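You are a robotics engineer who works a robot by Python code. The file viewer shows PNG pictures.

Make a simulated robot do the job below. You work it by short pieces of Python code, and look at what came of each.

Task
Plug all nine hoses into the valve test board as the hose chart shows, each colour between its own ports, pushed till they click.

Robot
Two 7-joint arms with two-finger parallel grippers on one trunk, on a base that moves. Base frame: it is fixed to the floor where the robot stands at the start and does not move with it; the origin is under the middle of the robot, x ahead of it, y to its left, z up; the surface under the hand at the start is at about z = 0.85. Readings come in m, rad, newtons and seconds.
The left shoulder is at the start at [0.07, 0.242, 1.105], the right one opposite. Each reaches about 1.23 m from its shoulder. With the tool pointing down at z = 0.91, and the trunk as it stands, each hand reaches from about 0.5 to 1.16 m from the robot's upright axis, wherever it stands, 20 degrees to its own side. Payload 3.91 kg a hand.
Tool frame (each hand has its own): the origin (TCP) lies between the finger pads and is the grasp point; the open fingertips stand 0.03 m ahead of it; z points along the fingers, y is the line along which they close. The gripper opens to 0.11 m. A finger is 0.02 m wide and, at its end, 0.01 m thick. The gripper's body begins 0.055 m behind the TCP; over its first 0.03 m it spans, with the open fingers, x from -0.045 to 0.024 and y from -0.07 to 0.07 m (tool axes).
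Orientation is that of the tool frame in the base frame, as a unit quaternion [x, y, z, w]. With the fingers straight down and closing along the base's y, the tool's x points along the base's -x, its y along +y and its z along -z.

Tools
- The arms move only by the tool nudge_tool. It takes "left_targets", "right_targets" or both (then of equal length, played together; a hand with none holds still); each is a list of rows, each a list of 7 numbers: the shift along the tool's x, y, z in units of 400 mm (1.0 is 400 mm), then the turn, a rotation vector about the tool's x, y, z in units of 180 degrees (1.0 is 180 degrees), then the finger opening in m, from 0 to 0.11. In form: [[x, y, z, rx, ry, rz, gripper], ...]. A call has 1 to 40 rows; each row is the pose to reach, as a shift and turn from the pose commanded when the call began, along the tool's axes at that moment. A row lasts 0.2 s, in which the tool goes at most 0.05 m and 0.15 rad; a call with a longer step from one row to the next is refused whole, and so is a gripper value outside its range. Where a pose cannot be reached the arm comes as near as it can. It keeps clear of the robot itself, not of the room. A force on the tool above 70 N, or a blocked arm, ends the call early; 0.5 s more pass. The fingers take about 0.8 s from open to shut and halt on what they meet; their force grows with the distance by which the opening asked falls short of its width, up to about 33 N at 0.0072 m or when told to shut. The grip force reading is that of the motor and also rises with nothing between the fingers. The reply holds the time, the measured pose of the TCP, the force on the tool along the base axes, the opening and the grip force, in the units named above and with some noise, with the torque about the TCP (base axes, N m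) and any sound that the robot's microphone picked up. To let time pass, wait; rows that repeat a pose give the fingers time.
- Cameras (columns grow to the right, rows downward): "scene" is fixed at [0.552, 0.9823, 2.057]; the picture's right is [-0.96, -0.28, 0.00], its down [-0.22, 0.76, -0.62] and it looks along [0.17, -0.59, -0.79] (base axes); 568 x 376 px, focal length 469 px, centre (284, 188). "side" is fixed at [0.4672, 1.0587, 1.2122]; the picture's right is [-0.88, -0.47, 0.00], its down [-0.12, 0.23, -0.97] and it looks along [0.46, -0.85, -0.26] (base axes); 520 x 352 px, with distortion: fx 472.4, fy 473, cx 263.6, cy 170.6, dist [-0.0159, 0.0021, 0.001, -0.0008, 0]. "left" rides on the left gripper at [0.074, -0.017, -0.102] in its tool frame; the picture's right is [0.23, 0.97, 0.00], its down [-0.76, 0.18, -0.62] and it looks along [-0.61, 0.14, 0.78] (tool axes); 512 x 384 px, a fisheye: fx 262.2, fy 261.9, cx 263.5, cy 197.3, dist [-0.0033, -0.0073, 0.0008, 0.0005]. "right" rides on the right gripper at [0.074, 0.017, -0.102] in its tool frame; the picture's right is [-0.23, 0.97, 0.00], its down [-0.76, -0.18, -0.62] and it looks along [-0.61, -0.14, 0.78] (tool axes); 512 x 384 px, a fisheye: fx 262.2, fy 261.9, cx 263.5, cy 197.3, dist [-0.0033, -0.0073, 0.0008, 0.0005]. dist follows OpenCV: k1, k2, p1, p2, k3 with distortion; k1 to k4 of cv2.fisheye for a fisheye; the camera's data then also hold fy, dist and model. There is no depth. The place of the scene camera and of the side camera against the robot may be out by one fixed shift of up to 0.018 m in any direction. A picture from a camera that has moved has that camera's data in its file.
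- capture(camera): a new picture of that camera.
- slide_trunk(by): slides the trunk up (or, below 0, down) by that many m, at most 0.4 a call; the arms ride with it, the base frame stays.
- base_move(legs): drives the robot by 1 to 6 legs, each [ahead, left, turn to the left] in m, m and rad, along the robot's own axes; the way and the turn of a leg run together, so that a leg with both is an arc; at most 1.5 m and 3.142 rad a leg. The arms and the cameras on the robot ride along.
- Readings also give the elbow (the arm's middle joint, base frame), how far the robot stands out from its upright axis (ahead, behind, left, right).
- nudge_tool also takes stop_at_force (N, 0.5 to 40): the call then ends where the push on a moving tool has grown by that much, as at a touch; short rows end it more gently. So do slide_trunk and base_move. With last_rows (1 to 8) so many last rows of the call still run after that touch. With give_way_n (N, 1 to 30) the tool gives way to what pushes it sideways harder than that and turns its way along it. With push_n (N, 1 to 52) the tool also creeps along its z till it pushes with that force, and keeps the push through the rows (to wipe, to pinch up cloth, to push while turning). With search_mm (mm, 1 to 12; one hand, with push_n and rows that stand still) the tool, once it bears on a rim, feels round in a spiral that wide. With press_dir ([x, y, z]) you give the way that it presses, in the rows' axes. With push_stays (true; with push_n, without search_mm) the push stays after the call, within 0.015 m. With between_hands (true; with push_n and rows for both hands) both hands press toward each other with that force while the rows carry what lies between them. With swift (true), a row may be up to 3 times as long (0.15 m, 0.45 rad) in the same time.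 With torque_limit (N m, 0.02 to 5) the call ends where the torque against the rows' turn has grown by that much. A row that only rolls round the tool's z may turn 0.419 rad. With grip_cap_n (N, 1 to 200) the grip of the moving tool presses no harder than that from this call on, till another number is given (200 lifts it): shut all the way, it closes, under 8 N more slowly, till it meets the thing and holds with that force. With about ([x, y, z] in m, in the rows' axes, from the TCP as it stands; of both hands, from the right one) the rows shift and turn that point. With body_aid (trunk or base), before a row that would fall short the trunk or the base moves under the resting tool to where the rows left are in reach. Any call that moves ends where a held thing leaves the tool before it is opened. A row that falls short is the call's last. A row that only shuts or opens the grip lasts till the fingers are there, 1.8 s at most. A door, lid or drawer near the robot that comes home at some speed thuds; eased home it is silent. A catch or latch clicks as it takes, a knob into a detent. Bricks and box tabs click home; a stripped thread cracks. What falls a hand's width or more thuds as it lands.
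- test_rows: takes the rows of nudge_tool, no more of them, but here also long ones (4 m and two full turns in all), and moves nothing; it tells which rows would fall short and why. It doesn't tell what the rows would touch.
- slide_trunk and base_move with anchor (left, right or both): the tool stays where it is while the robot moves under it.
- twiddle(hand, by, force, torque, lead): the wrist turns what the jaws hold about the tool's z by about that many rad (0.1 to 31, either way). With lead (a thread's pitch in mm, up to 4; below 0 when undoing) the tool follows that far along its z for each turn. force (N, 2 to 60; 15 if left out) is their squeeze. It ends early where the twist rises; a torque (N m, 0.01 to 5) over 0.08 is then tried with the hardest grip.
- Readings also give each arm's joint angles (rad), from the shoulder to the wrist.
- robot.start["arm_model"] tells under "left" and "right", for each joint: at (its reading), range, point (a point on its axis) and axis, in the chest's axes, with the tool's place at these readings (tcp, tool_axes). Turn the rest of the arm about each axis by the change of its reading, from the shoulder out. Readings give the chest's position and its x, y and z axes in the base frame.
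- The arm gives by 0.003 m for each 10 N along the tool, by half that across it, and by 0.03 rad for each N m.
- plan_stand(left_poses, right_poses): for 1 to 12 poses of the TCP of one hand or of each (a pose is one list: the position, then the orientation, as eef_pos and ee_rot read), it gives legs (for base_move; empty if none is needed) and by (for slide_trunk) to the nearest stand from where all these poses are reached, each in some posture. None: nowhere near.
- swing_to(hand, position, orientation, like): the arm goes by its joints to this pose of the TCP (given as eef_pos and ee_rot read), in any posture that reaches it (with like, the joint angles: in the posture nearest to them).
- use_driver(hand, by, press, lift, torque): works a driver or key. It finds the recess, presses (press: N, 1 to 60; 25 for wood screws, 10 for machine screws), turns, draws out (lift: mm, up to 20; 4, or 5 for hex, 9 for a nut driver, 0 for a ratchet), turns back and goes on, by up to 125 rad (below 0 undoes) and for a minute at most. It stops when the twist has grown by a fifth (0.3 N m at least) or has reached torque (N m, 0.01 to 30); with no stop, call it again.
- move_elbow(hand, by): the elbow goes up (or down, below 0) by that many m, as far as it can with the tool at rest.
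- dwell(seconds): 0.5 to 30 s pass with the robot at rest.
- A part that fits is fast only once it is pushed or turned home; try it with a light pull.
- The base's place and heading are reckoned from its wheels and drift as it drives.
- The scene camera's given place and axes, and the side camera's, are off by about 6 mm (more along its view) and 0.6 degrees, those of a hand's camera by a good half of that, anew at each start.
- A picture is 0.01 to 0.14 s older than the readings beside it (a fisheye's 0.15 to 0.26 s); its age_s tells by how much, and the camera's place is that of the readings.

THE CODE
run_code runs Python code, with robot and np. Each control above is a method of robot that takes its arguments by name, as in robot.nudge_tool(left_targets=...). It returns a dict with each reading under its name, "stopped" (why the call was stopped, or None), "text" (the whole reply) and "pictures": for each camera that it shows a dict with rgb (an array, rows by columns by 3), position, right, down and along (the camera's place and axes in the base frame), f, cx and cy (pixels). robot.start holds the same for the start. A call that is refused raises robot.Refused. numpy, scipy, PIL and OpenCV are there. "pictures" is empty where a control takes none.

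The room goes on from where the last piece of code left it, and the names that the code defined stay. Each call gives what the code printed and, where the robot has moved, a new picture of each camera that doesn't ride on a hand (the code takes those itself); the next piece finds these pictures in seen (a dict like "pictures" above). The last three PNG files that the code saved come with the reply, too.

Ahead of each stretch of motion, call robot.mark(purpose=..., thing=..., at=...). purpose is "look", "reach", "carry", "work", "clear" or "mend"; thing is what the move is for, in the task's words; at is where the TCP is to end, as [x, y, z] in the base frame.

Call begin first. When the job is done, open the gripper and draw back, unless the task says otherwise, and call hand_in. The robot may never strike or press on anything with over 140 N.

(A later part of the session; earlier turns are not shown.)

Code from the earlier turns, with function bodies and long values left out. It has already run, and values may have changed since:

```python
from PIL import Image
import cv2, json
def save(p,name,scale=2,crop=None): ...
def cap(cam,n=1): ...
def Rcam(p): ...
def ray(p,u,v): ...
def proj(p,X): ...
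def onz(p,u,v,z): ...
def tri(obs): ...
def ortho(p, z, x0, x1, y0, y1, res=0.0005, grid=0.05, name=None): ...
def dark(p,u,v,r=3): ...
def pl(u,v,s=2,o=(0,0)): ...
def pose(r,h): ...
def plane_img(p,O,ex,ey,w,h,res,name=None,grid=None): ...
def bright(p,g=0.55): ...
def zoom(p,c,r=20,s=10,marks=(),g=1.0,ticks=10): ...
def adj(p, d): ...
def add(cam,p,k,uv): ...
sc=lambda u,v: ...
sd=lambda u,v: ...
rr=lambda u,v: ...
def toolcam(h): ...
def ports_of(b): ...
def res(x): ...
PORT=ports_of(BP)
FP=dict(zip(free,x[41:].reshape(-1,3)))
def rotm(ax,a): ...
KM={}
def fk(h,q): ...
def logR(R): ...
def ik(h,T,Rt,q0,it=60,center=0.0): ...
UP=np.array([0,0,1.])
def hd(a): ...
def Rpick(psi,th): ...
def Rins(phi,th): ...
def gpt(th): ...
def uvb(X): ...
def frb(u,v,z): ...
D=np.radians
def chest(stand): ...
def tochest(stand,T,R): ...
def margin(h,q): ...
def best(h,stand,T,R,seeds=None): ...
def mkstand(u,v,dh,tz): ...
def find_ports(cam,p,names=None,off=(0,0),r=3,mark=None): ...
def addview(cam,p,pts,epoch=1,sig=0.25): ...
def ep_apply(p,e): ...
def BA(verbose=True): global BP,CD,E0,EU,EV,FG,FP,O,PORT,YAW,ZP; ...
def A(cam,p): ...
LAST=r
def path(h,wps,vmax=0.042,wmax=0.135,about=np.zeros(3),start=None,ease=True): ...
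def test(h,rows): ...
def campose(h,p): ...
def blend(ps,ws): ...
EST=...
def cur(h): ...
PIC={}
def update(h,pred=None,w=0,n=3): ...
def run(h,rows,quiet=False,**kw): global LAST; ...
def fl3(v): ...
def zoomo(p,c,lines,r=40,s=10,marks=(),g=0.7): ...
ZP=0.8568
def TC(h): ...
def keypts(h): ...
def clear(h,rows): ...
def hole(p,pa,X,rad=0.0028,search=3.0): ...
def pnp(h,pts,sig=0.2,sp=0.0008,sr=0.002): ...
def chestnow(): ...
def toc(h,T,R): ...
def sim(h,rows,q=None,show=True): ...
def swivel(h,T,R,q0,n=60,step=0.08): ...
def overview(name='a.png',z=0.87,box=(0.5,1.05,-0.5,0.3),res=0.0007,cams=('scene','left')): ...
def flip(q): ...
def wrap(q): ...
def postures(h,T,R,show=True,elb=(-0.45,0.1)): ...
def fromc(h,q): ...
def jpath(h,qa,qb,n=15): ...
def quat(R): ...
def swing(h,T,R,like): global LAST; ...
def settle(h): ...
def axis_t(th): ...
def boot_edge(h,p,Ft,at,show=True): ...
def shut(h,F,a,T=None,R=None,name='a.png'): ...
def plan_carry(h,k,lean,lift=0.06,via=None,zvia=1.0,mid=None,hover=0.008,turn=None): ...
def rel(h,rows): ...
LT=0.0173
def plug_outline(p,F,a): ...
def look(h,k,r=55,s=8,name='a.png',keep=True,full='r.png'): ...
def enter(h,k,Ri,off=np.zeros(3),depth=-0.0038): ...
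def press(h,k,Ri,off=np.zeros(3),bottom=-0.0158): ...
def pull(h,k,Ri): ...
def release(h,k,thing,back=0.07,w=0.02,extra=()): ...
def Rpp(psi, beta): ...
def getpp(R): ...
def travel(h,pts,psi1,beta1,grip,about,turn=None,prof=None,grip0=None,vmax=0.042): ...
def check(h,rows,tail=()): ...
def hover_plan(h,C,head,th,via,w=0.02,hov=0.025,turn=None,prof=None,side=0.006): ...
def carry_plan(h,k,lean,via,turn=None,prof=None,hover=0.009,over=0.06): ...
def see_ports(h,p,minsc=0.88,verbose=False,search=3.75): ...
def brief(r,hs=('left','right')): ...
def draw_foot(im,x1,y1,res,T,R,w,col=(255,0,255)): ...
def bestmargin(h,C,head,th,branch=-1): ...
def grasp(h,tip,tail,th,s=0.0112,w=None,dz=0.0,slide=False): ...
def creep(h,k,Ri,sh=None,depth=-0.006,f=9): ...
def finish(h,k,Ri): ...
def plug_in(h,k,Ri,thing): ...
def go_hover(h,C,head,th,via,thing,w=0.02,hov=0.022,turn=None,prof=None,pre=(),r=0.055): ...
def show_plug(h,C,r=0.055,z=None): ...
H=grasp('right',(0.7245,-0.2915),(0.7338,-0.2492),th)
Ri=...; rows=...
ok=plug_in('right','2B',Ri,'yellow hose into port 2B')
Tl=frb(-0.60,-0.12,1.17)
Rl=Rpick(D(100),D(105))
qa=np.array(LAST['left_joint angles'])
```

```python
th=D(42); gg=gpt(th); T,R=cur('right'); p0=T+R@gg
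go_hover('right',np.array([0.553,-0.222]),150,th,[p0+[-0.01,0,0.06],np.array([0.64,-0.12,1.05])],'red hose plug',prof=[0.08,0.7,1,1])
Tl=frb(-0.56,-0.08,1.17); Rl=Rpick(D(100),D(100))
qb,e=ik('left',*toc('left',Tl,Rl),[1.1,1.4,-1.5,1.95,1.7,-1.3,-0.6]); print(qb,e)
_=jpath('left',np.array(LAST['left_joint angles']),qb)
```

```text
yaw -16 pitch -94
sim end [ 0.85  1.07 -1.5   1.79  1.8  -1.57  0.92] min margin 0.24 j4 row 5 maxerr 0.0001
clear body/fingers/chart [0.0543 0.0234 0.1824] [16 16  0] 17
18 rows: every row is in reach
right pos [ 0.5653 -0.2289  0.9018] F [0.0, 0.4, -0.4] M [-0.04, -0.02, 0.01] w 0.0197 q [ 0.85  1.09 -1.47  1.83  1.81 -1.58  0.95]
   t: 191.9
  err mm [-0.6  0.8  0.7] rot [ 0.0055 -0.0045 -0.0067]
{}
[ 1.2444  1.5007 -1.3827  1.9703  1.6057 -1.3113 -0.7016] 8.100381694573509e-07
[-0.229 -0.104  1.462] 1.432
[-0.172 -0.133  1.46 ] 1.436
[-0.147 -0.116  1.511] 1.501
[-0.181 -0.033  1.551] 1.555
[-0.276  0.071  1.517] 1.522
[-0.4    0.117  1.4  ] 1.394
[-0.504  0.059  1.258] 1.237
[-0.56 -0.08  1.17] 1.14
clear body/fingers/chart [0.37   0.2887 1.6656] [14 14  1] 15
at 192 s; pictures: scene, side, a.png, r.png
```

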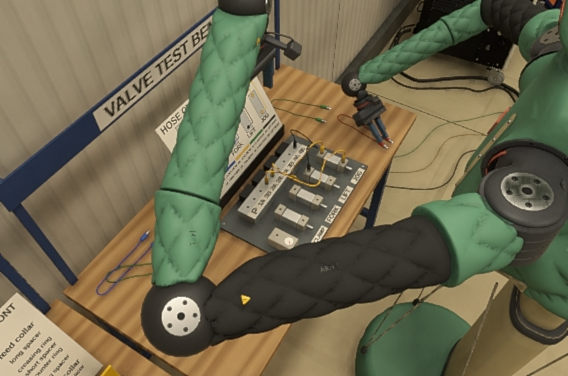

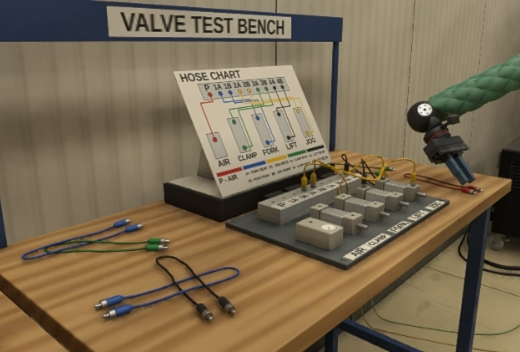

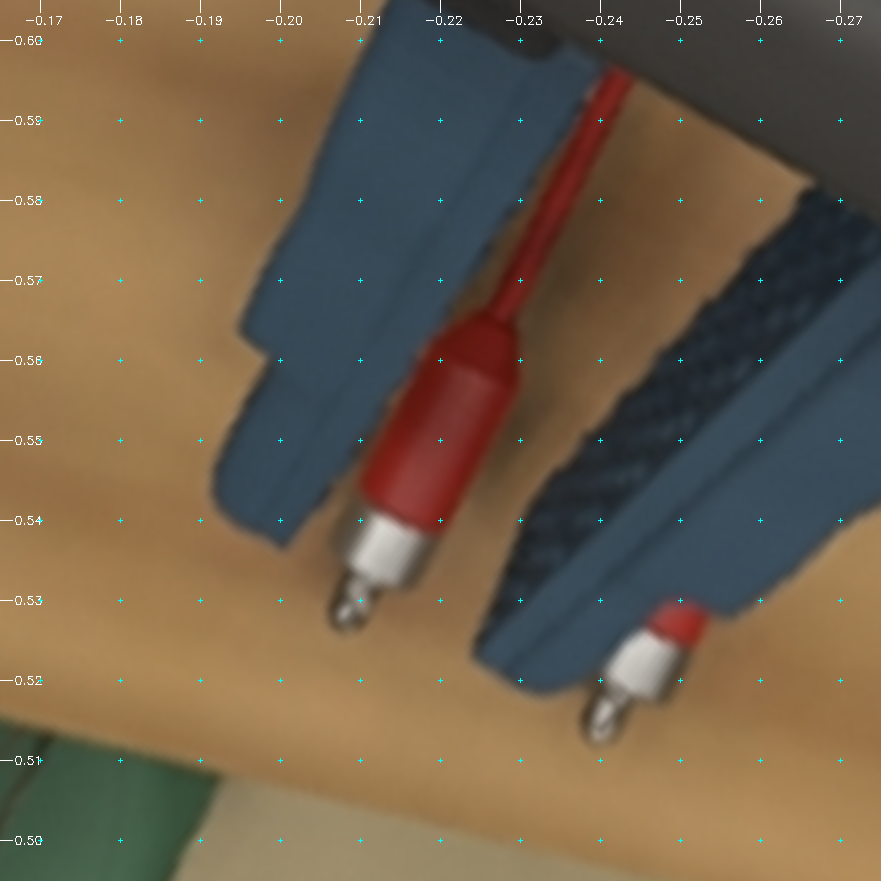

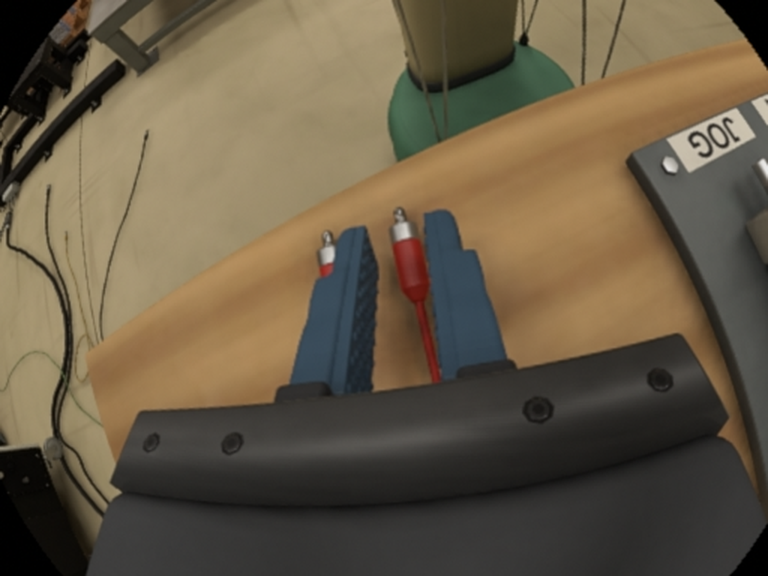

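```python
robot.mark(purpose='reach',thing='red hose, second plug (waiting beside it)',at=fl3(Tl))
try: swing('left',Tl,Rl,qb); settle('left')
except robot.Refused as ex: print('refused',ex)
robot.mark(purpose='reach',thing='red hose plug',at=[0.564,-0.227,0.878])
H=grasp('right',(0.5263,-0.2074),(0.5650,-0.2273),th)
save(PIC['left'],'l.png',1.5)
if H:
    T,R=cur('right'); p0=T+R@H['tip']
    pts=[p0+[0.01,-0.005,0.06],np.array([0.61,-0.24,1.08]),frb(0.28,-0.22,1.30),frb(0.05,-0.25,1.36),frb(-0.25,-0.22,1.36),frb(-0.35,-0.19,1.35)]
    rows=travel('right',pts,D(100),H['th'],0,H['tip'],prof=[0,0.15,0.5,0.8,1,1],vmax=0.03); ok=check('right',rows)
```

```text
left pos [0.9226 0.6253 1.17  ] F [0.3, -0.5, -0.1] M [-0.03, -0.01, 0.05] w 0.1098 q [ 1.19  1.5  -1.32  1.97  1.6  -1.32 -0.7 ]
   t: 198.4
  err mm [ 0.   0.8 -0. ] rot [ 0.0005 -0.0027 -0.0035]
pnp n 5 d mm [-0.3 -0.4  0.2] rot [-0.0019  0.0012  0.0001] rms 0.12 max 0.21
len 0.04351666347504134 head 152.78723379094075
right pos [ 0.5651 -0.2268  0.8782] F [-0.2, 0.1, 0.1] M [0.01, -0.02, -0.02] w 0.0197 q [ 0.85  1.06 -1.5   1.79  1.78 -1.59  0.91]
   t: 200.5
  err mm [-1.   1.  -0.1] rot [-0.0036 -0.0001  0.001 ]
{}
left to go mm [ 0.3 -0.3  0. ]
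right pos [ 0.5653 -0.2266  0.8787] F [0.2, -0.4, 0.3] M [-0.04, 0.0, 0.01] w 0.0113 q [ 0.85  1.06 -1.5   1.79  1.78 -1.59  0.91]
   t: 201.5
  err mm [-0.5  0.8  0.3] rot [-0.0033 -0.0003 -0.0004]
{}
ds -0.0010 axis over low corner 0.0061 edge ahead of low corner 0.0095
yaw -53 pitch 0
sim end [ 1.55  0.21 -1.43  1.91  1.87 -0.91  2.77] min margin 0.20 j4 row 25 maxerr 0.0002
clear body/fingers/chart [0.0462 0.0153 0.6178] [0 0 0] 39
39 rows: every row is in reach
at 202 s; pictures: scene, side, b.png, a.png, l.png
```

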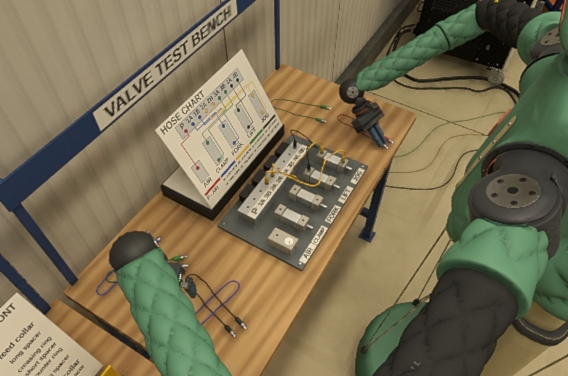

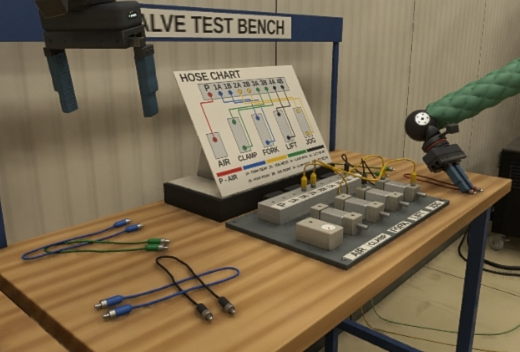

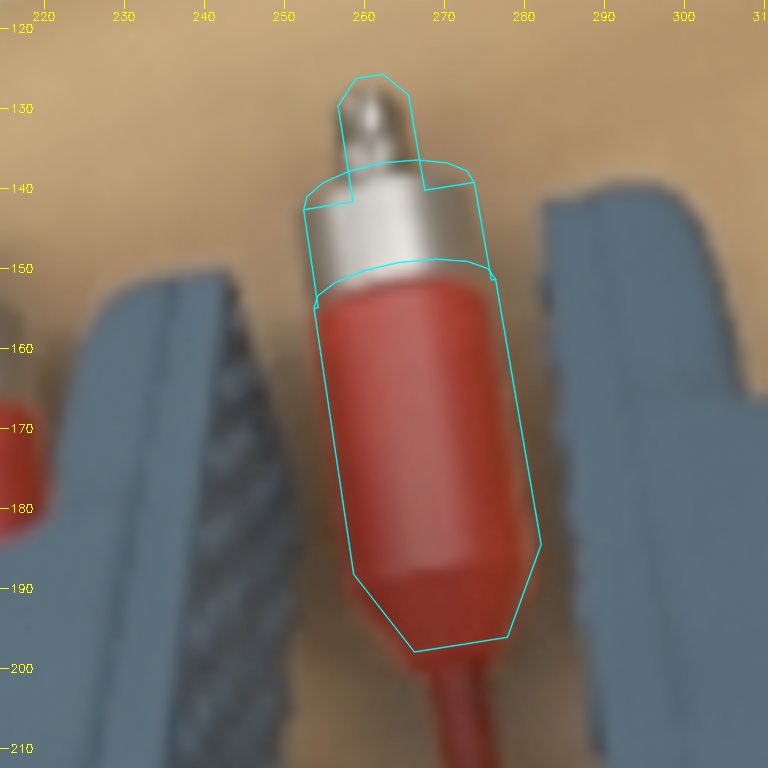

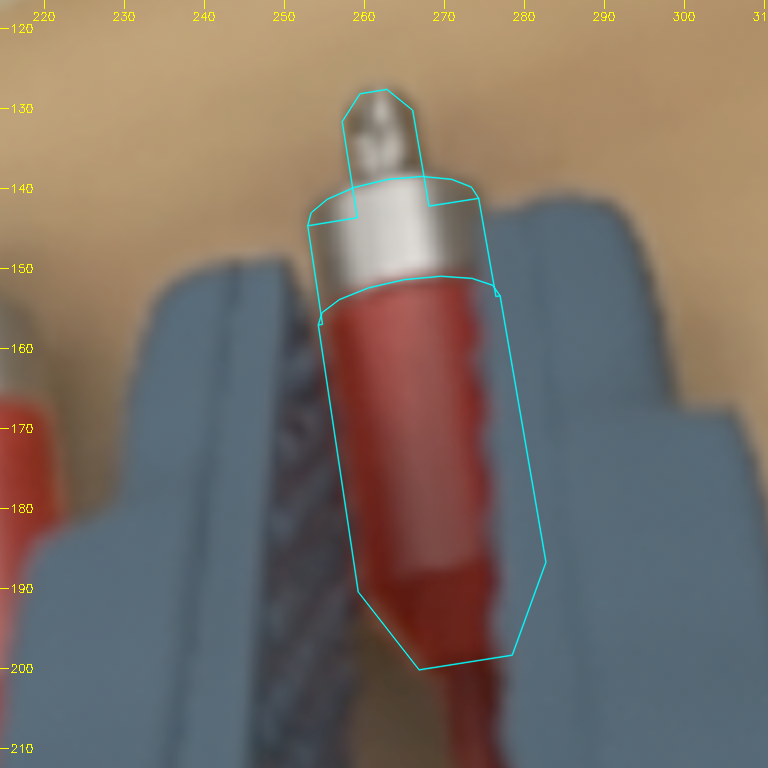

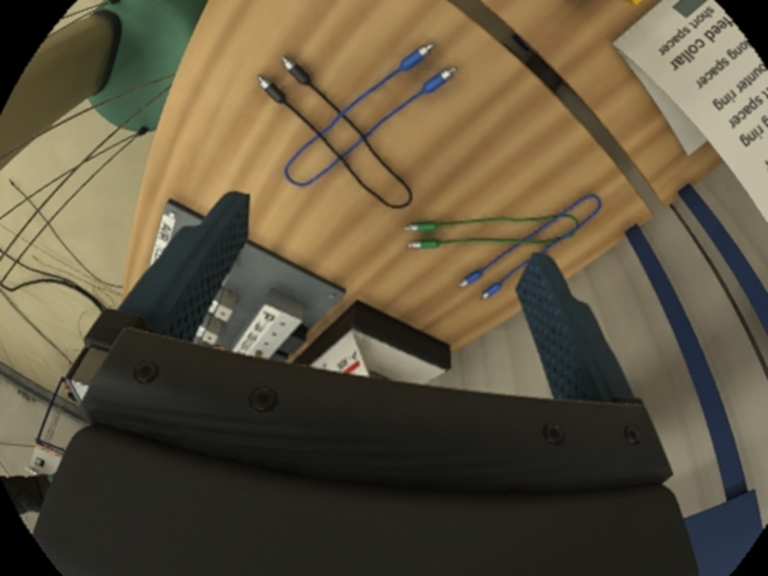

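```python
pts=[p0+[0.01,-0.005,0.06],np.array([0.60,-0.245,1.08]),frb(0.33,-0.23,1.31),frb(0.15,-0.255,1.38),frb(-0.22,-0.235,1.38),frb(-0.34,-0.19,1.36)]
rows=travel('right',pts,D(115),H['th'],0,H['tip'],prof=[0,0.15,0.45,0.7,1,1],vmax=0.03)
if check('right',rows):
    robot.mark(purpose='carry',thing='red hose to the left side of the board',at=fl3(rows[-1][0]))
    run('right',rows)
    save(cap('side',1),'s.png',2); save(cap('left',1),'l.png',1.5); save(cap('scene',1),'c.png',2)
```

```text
yaw -38 pitch 0
sim end [ 1.54  0.18 -1.4   1.8   2.1  -1.07  2.41] min margin 0.15 j6 row 13 maxerr 0.0002
clear body/fingers/chart [0.0461 0.0152 0.6171] [0 0 0] 41
40 rows: every row is in reach
right pos [0.7778 0.3987 1.3814] F [0.2, -0.8, -1.2] M [0.01, 0.01, 0.03] w 0.0113 q [ 1.54  0.19 -1.4   1.82  2.09 -1.06  2.42]
   t: 211.8
  err mm [-2.1  0.8  0. ] rot [-0.0002 -0.0031  0.0022]
at 213 s; pictures: scene, side, s.png, l.png, c.png
```

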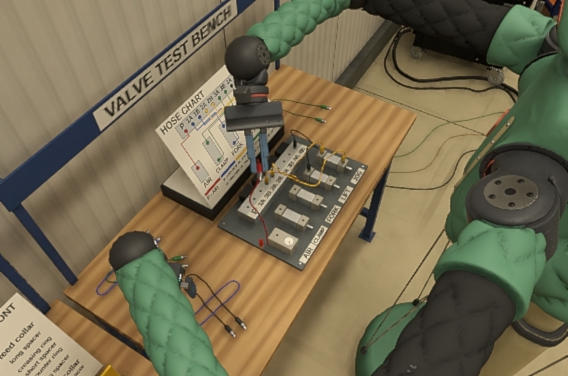

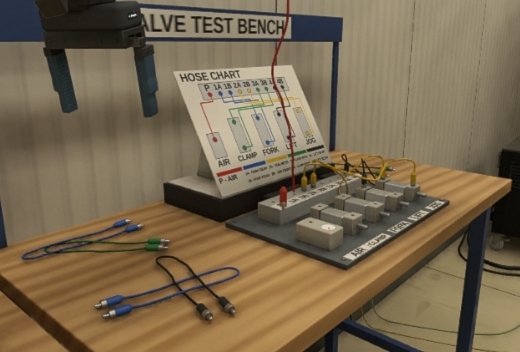

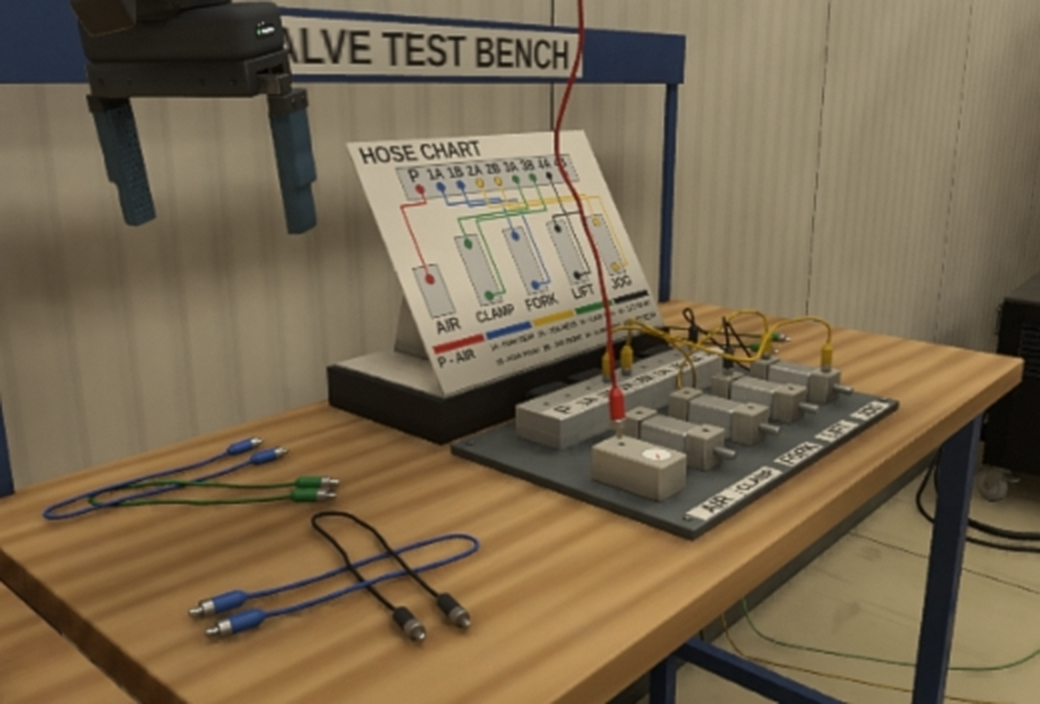

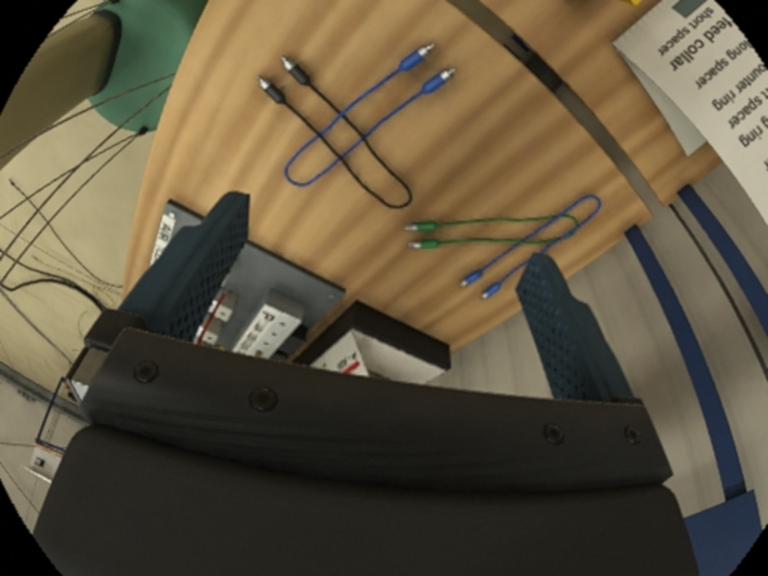

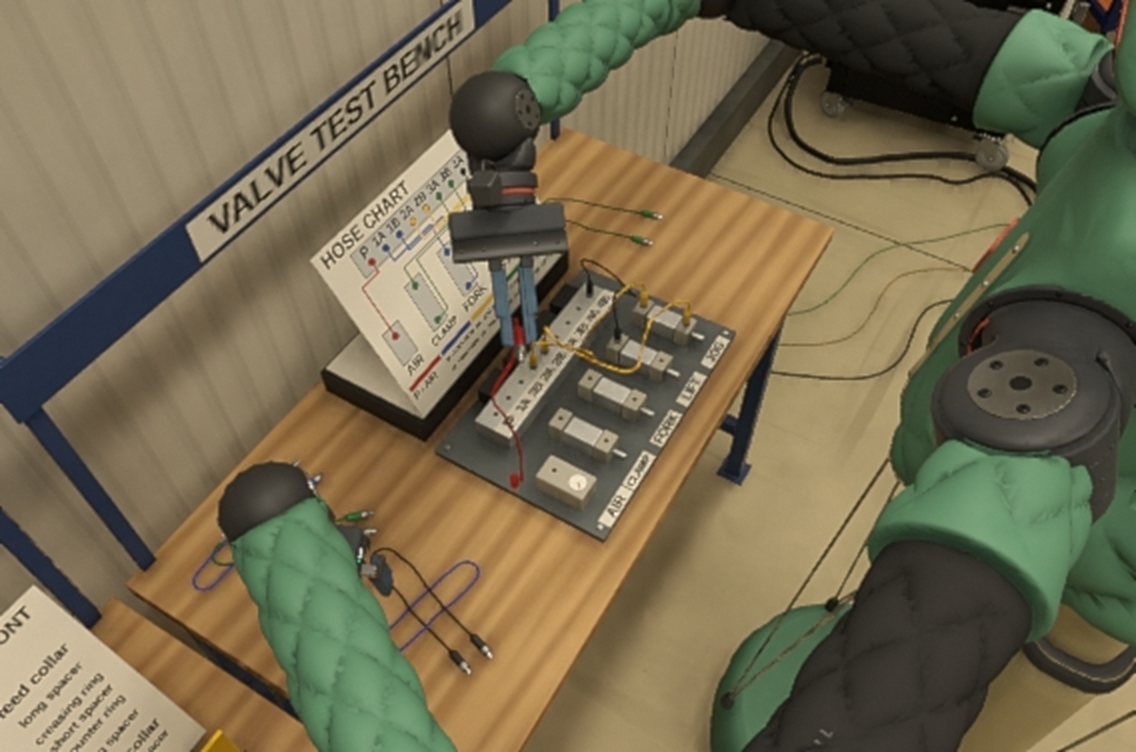

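```python
X_,e=tri([(A('side',seen['side']),283.5,208),(A('scene',seen['scene']),261,247)]); print(uvb(X_),e)
X_,e=tri([(A('side',seen['side']),309.5,217),(A('scene',seen['scene']),257,245)]); print(uvb(X_),e)
rows,Ri,ok=carry_plan('right','P',20,[frb(-0.385,-0.20,1.32),frb(-0.39,-0.20,1.27),frb(-0.30,-0.13,1.22),frb(-0.19,-0.045,1.10)],prof=[0.0,0.08,0.45,0.9,1,1],over=0.07)
if ok:
    robot.mark(purpose='carry',thing='red hose to port P',at=fl3(PORT['P']-Ri@H['tip']))
    run('right',rows); _=look('right','P'); overview('b.png',z=ZP,box=(0.62,1.02,0.1,0.7),res=0.0006)
```

```text
[-0.2669 -0.1306  0.9475] [array([-0.3,  0. ]), array([ 0.2, -0. ])]
[-0.2401 -0.1325  0.9253] [array([-16.1,  -0.8]), array([10.2, -0.7])]
yaw 71 pitch 90
sim end [ 1.48  0.19 -2.23  1.83  0.37 -1.04  1.93] min margin 0.33 j3 row 24 maxerr 0.0001
clear body/fingers/chart [0.0594 0.0207 0.0788] [21 21 21] 22
25 rows: every row is in reach
right pos [0.8794 0.1977 0.9498] F [0.0, 0.3, -0.1] M [-0.02, 0.01, 0.03] w 0.0113 q [ 1.51  0.2  -2.22  1.87  0.4  -1.05  1.92]
   t: 219.0
  err mm [ 1.3 -1.1 -0. ] rot [ 0.0013 -0.0024 -0.0014]
{'P': array([-0.3,  1. ]), '1A': array([-0.3,  1.2]), '1B': array([-0.7,  1.3])}
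pnp n 3 d mm [ 0.2  0.2 -0.8] rot [ 0.0009 -0.0002 -0.0002] rms 0.07 max 0.10
tip mm [ 1.1 -0.5  8.3]
at 219 s; pictures: scene, side, a.png, r.png, b.png
```

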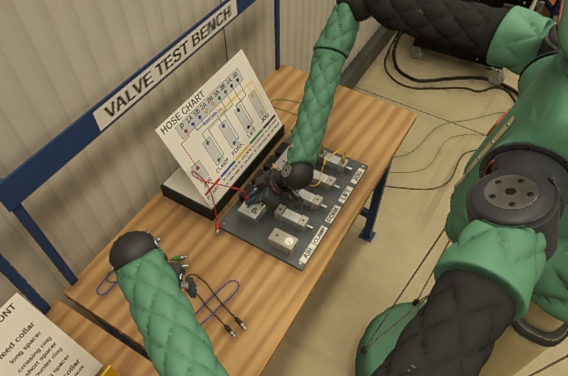

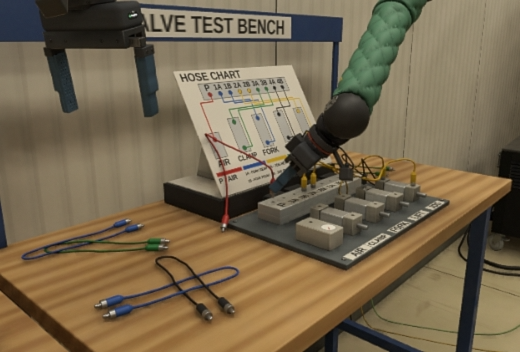

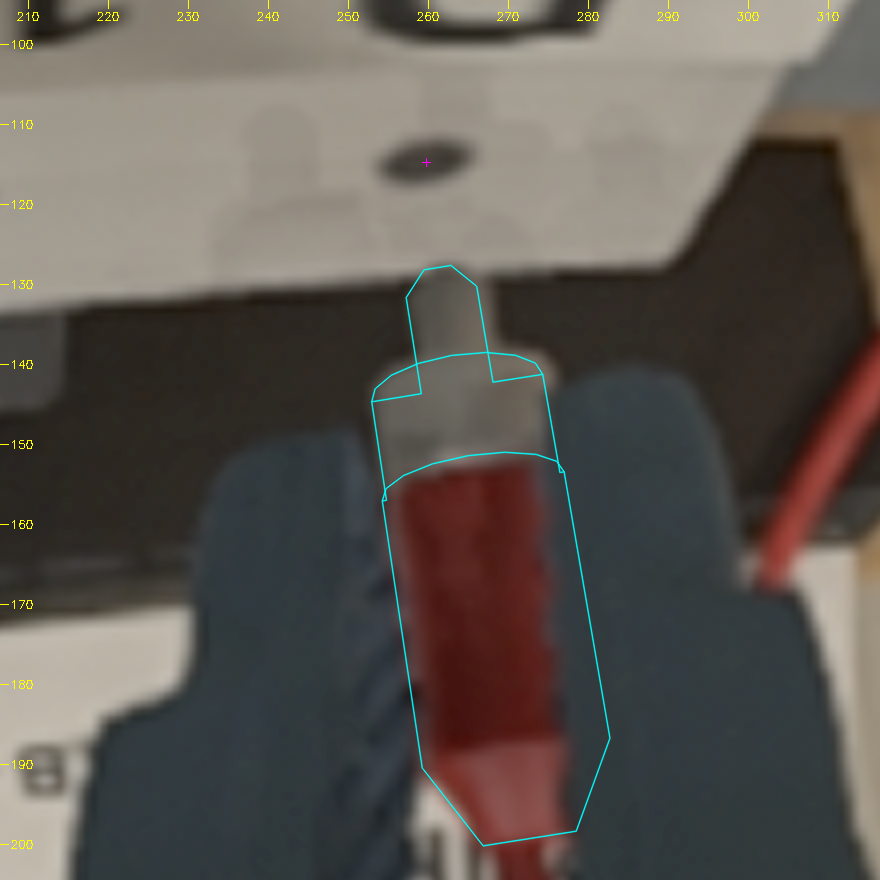

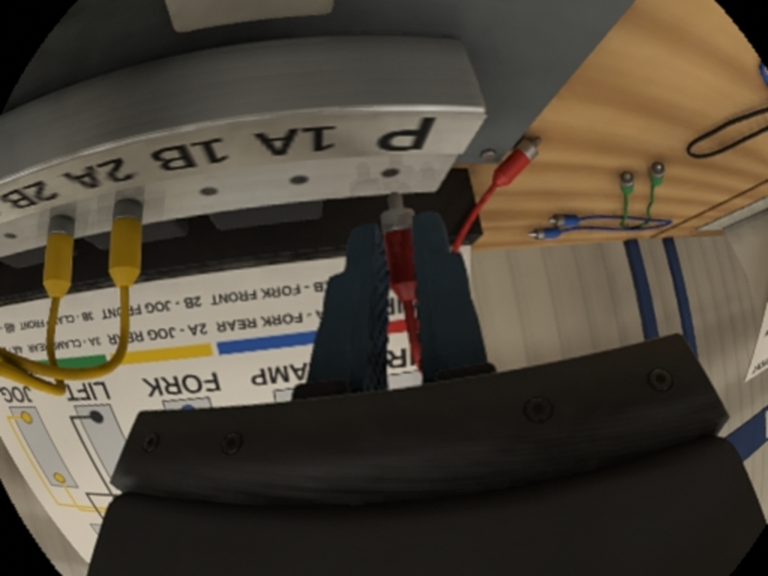

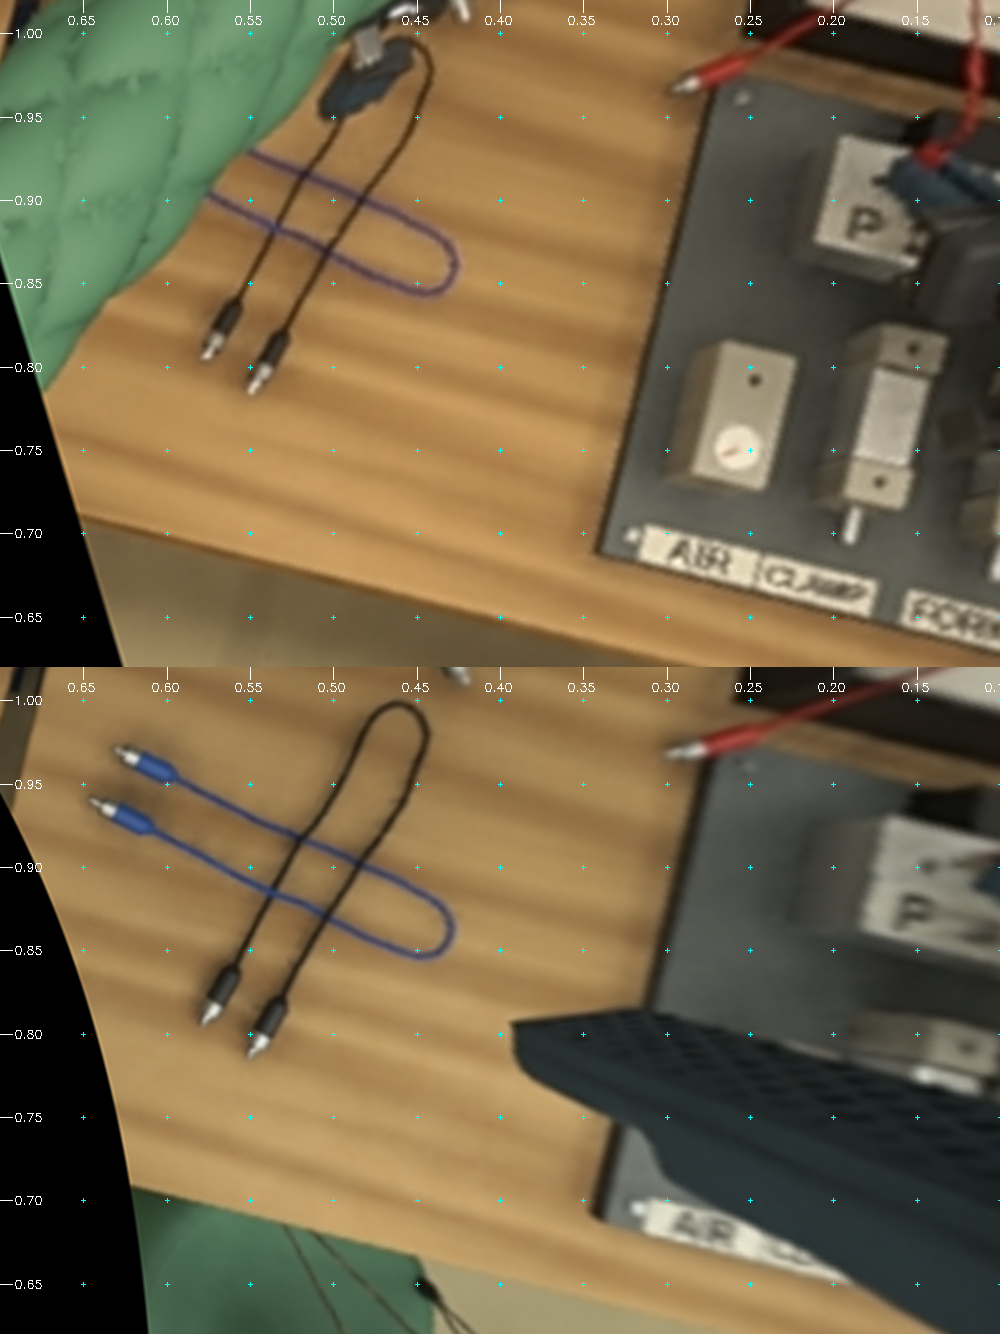

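```python
ok=plug_in('right','P',Ri,'red hose into port P')
if ok:
    release('right','P','red hose at port P',back=0.08); save(PIC['right'],'r.png',2); save(cap('side',4),'s.png',6,(170,110,330,250))
```

```text
right pos [0.8777 0.1993 0.9383] F [1.9, -1.2, 2.6] M [-0.08, -0.13, -0.04] w 0.0113 q [ 1.49  0.2  -2.22  1.85  0.39 -1.05  1.92]
   t: 221.0
  err mm [-0.2  0.1  0.9] rot [-0.0035 -0.0019 -0.0034]
{'1A': array([ 0.8, -1.6]), '1B': array([ 1. , -1.4])}
pnp n 2 d mm [-0.2 -0.5  0.9] rot [ 0.0002 -0.0001 -0.0004] rms 0.09 max 0.12
tip mm [-0.2 -0.5 -2.6]
right pos [0.8779 0.198  0.9312] F [-0.9, 1.0, 18.9] M [-0.03, -0.39, 0.02] w 0.0113 q [ 1.48  0.19 -2.22  1.84  0.36 -1.05  1.93]
   t: 222.7 ; heard: snap
  err mm [-0.6  0.2  6.1] rot [-0.001  -0.0134 -0.0003]
{'1A': array([0.2, 0.3]), '1B': array([0.2, 0.4])}
pnp n 2 d mm [-0.  -0.1 -0.2] rot [ 0.0003 -0.     -0.0001] rms 0.03 max 0.05
tip mm [ 0.1 -0.7 -9.6]
right pos [0.8786 0.1989 0.9317] F [-1.0, -1.9, -3.9] M [-0.08, 0.15, 0.01] w 0.0113 q [ 1.48  0.2  -2.22  1.84  0.39 -1.04  1.91]
   t: 223.6
  err mm [ 0.3  1.1 -3. ] rot [-0.0035  0.0061 -0.0031]
{'1A': array([1.3, 0.1]), '1B': array([1.2, 0.2])}
pnp n 2 d mm [-0.2 -0.7 -0.1] rot [ 0.0003 -0.     -0.0002] rms 0.04 max 0.06
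tip mm [-0.  -0.6 -9.6]
HOLDS P
right pos [0.8252 0.1932 0.9929] F [0.6, 0.6, -0.3] M [0.02, 0.0, -0.02] w 0.0203 q [ 1.56  0.24 -2.2   2.03  0.41 -1.16  1.94]
   t: 226.3
  err mm [-0.6  0.1  1.9] rot [ 0.     -0.0049  0.0021]
pnp n 7 d mm [-0.5  0.2  0.2] rot [ 0.0022 -0.0009  0.0022] rms 0.10 max 0.23
at 226 s; pictures: scene, side, a.png, r.png, s.png
```

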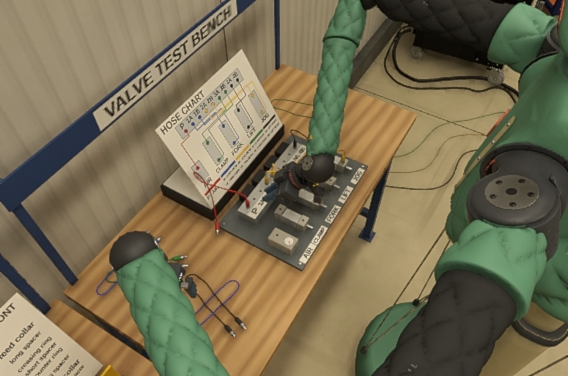

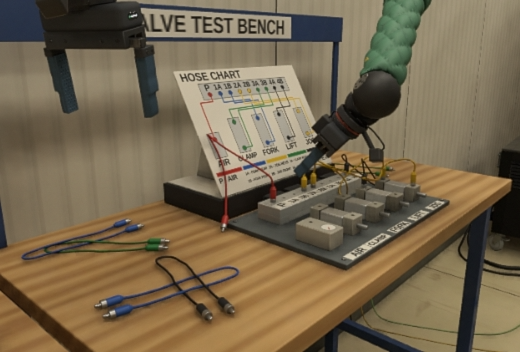

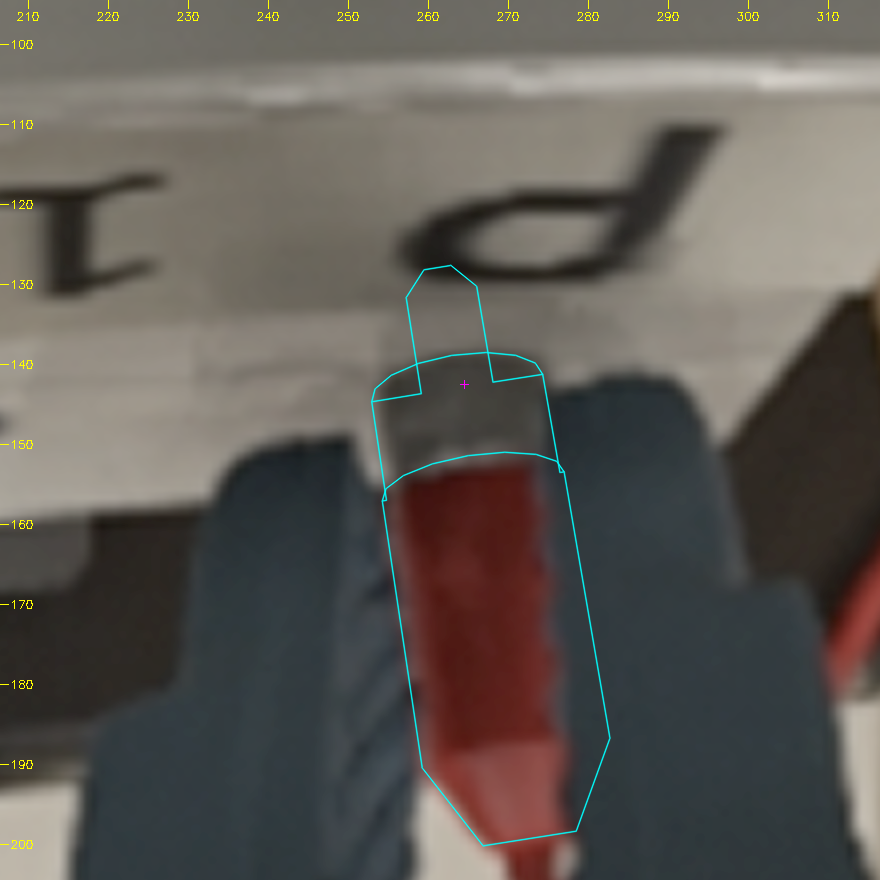

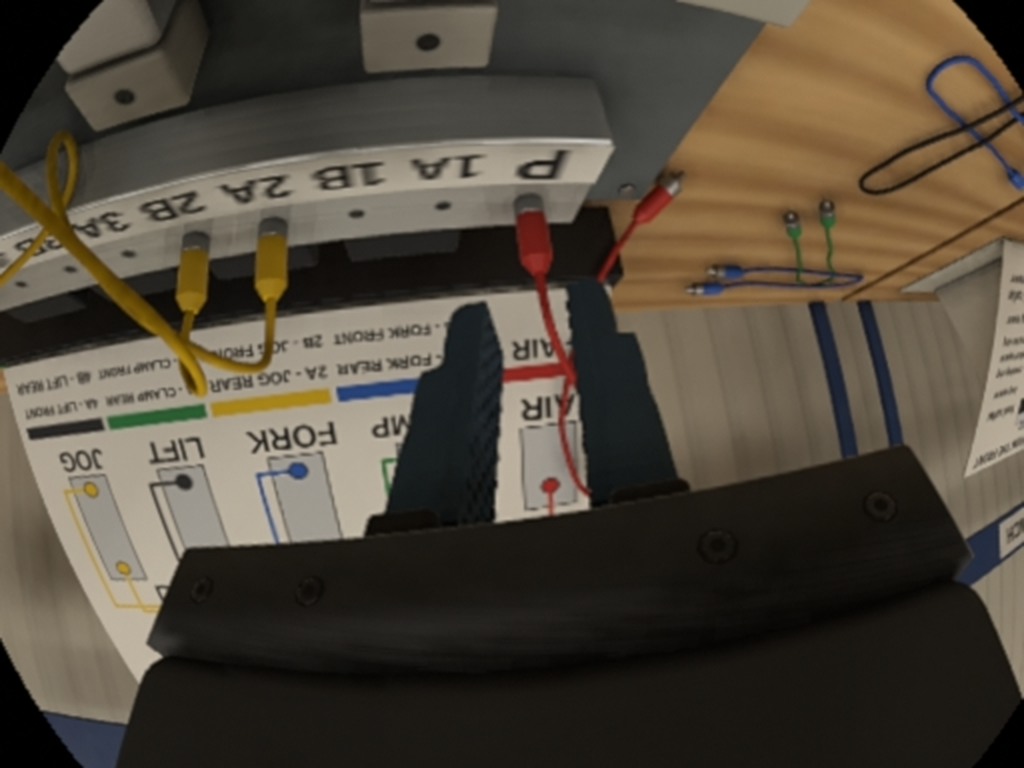

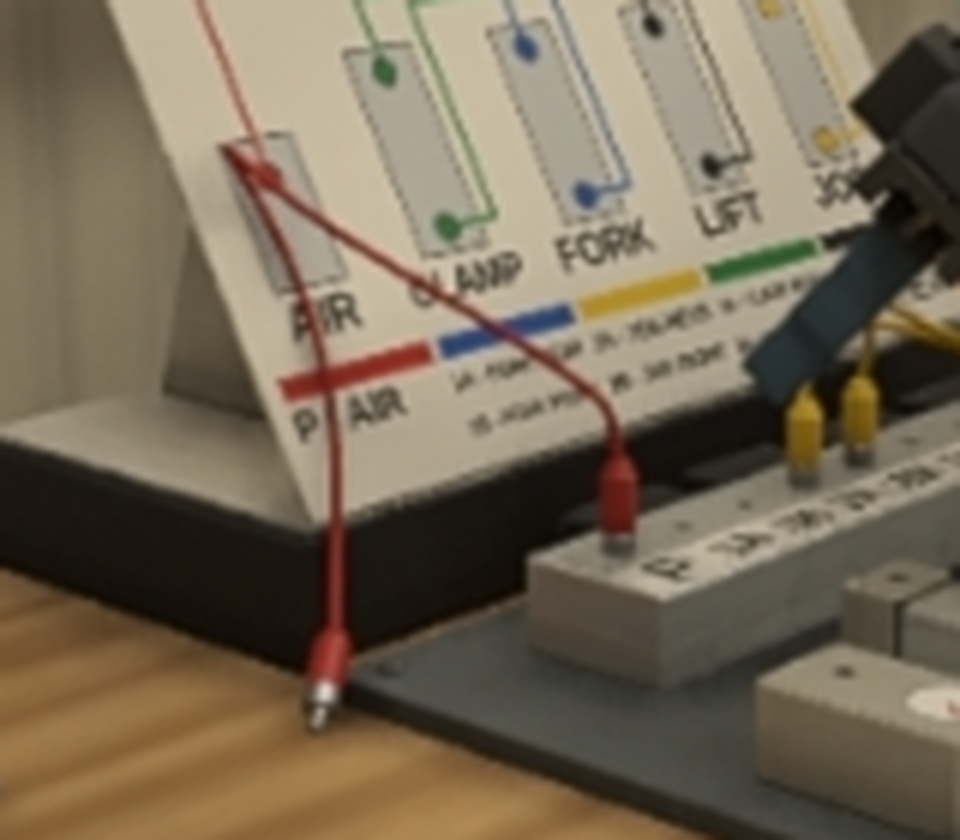

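```python
def views(cams=('right','left','side','scene'),n=6):
    V={}
    for c in cams:
        p=cap(c,n)
        if c in KM:
            T,R=EST[c]; tc=toolcam(c); p['position']=T+R@tc['position']; p['right'],p['down'],p['along']=(R@Rcam(tc)).T
        V[c]=A(c,p)
    return V
def multizoom(V,X,F=None,a=None,size=0.04,name='a.png',px=440):
    ims=[]
    for c,p in V.items():
        r=max(8,int(size*p['f']/np.linalg.norm(X-p['position']))); s=max(1,px//(2*r))
        im=zoomo(p,proj(p,X),plug_outline(p,F,a) if F is not None else [],r=r,s=s,g=0.75); cv=np.zeros((px,px,3),np.uint8); cv[:im.shape[0],:im.shape[1]]=im[:px,:px]; cv2.putText(cv,c,(px-70,px-10),0,0.6,(255,255,255),1); ims.append(cv)
    if len(ims)==4: out=np.vstack([np.hstack(ims[:2]),np.hstack(ims[2:])])
    else: out=np.hstack(ims)
    Image.fromarray(out).save(name)
V=views()
tail,e=tri([(V['right'],)+pl(636,222),(V['side'],)+pl(334,626,6,(170,110))]); print(tail,e)
tip,e=tri([(V['right'],)+pl(682,175),(V['side'],)+pl(315,730,6,(170,110))]); print(tip,e,np.linalg.norm(tip-tail))
a=(tip-tail)/np.linalg.norm(tip-tail); F=(tip+tail)/2+a*(0.0255-LT)/2; print(a)
multizoom(V,F,F,a,px=560)
```

```text
[0.9801 0.2631 0.8753] [array([0.1, 1. ]), array([0.2, 0.5])]
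[0.9681 0.2958 0.8515] [array([-0., -0.]), array([-0., -0.])] 0.04216976753910712
[-0.2846  0.775  -0.5643]
at 226 s; pictures: a.png
```

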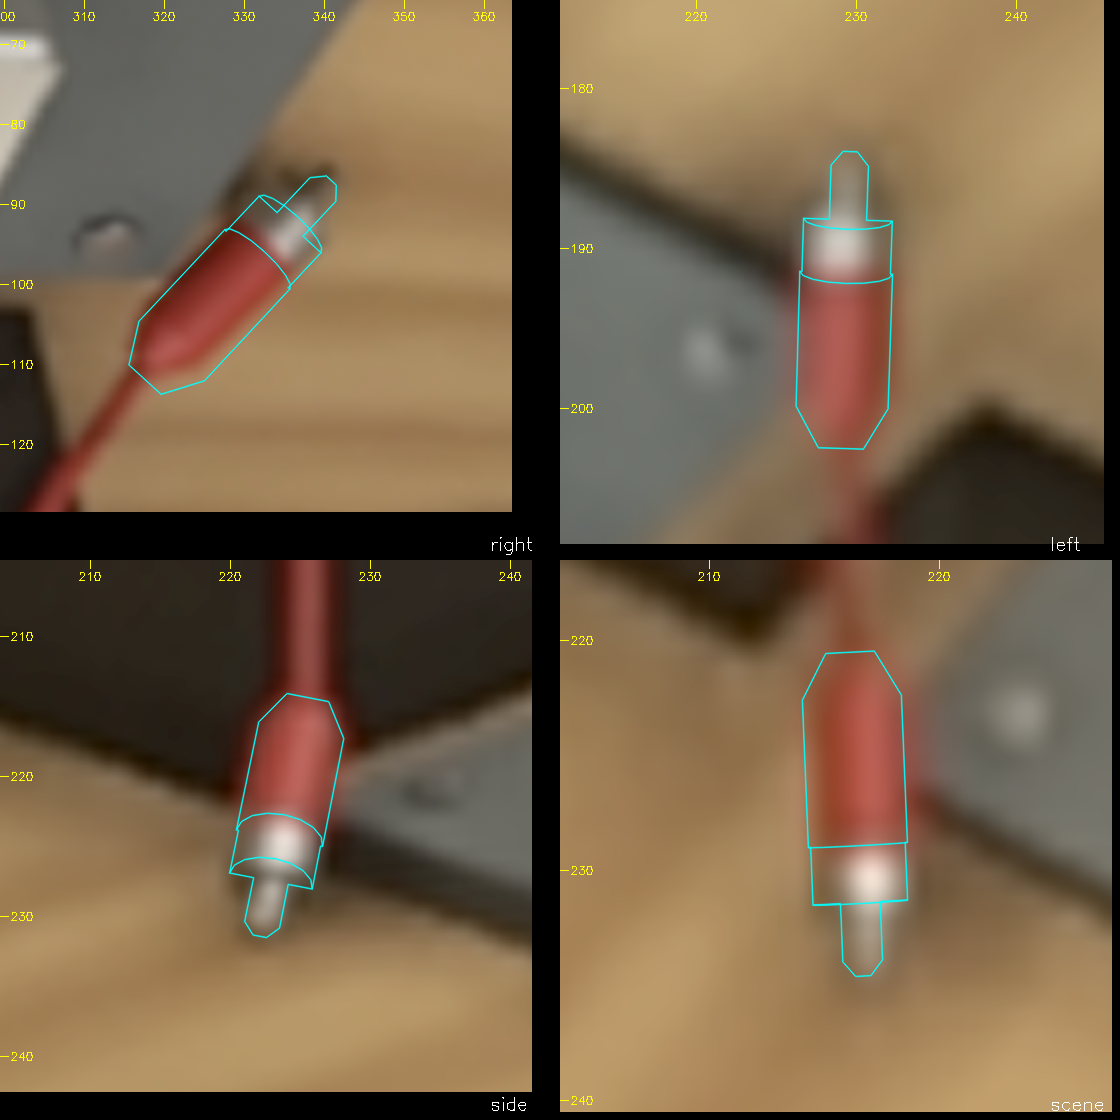

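```python
def Rgrip(a,th,up=UP):
    n=up-(up@a)*a; n/=np.linalg.norm(n); z=np.cos(th)*a-np.sin(th)*n; x=np.sin(th)*a+np.cos(th)*n; return np.array([x,np.cross(z,x),z]).T
F=F+[0.0003,0,-0.0003]
th=D(54); Rg=Rgrip(a,th); gg=gpt(th); G=F-0.0125*a; Tg=G-Rg@gg; print(Tg+Rg@[-.0095,0,.03],Tg+Rg@[.0095,0,.03],np.degrees(getpp(Rg)))
rows=path('left',[(Tg+[-0.02,0.05,0.11],Rg,0.04),(Tg+[0,0,0.035],Rg,0.022)])
ok=check('left',rows,[(Tg,Rg,0.022)]); clear('left',[(Tg,Rg,0)])
K=[Tg+Rg@[-0.045,y,-0.055] for y in np.linspace(-0.07,0.07,8)]; print(np.round([uvb(k) for k in K],3))
if ok:
    robot.mark(purpose='reach',thing='red hose, second plug',at=fl3(Tg)); run('left',rows); settle('left')
    V=views(); multizoom(V,F,F,a,px=560); save(PIC['left'],'l.png',1.5)
```

```text
[0.9779 0.2702 0.8635] [0.9713 0.288  0.864 ] [110.1644  88.3553]
sim end [ 1.05  0.75 -1.51  1.63  1.16 -1.33 -0.05] min margin 0.49 j4 row 2 maxerr 0.0001
clear body/fingers/chart [ 0.0824 -0.0015  0.0559] [11 11 11] 12
13 rows: every row is in reach
clear body/fingers/chart [ 0.0474 -0.0365  0.0387] [0 0 0] 1
[[-0.159  0.023  0.947]
 [-0.17   0.039  0.947]
 [-0.181  0.056  0.947]
 [-0.193  0.072  0.947]
 [-0.204  0.089  0.947]
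 [-0.215  0.105  0.947]
 [-0.226  0.122  0.947]
 [-0.238  0.138  0.947]]
left pos [0.975  0.2794 0.9272] F [0.7, -0.2, 0.5] M [0.0, 0.0, 0.0] w 0.0218 q [ 1.09  0.78 -1.5   1.68  1.19 -1.37 -0.04]
   t: 229.2
  err mm [-0.9  1.1 -1.3] rot [-0.0012  0.0035  0.0024]
{'CLAMPr': array([0.1, 0.4]), 'FORKr': array([-0.1,  0.3])}
at 229 s; pictures: scene, side, a.png, l.png
```

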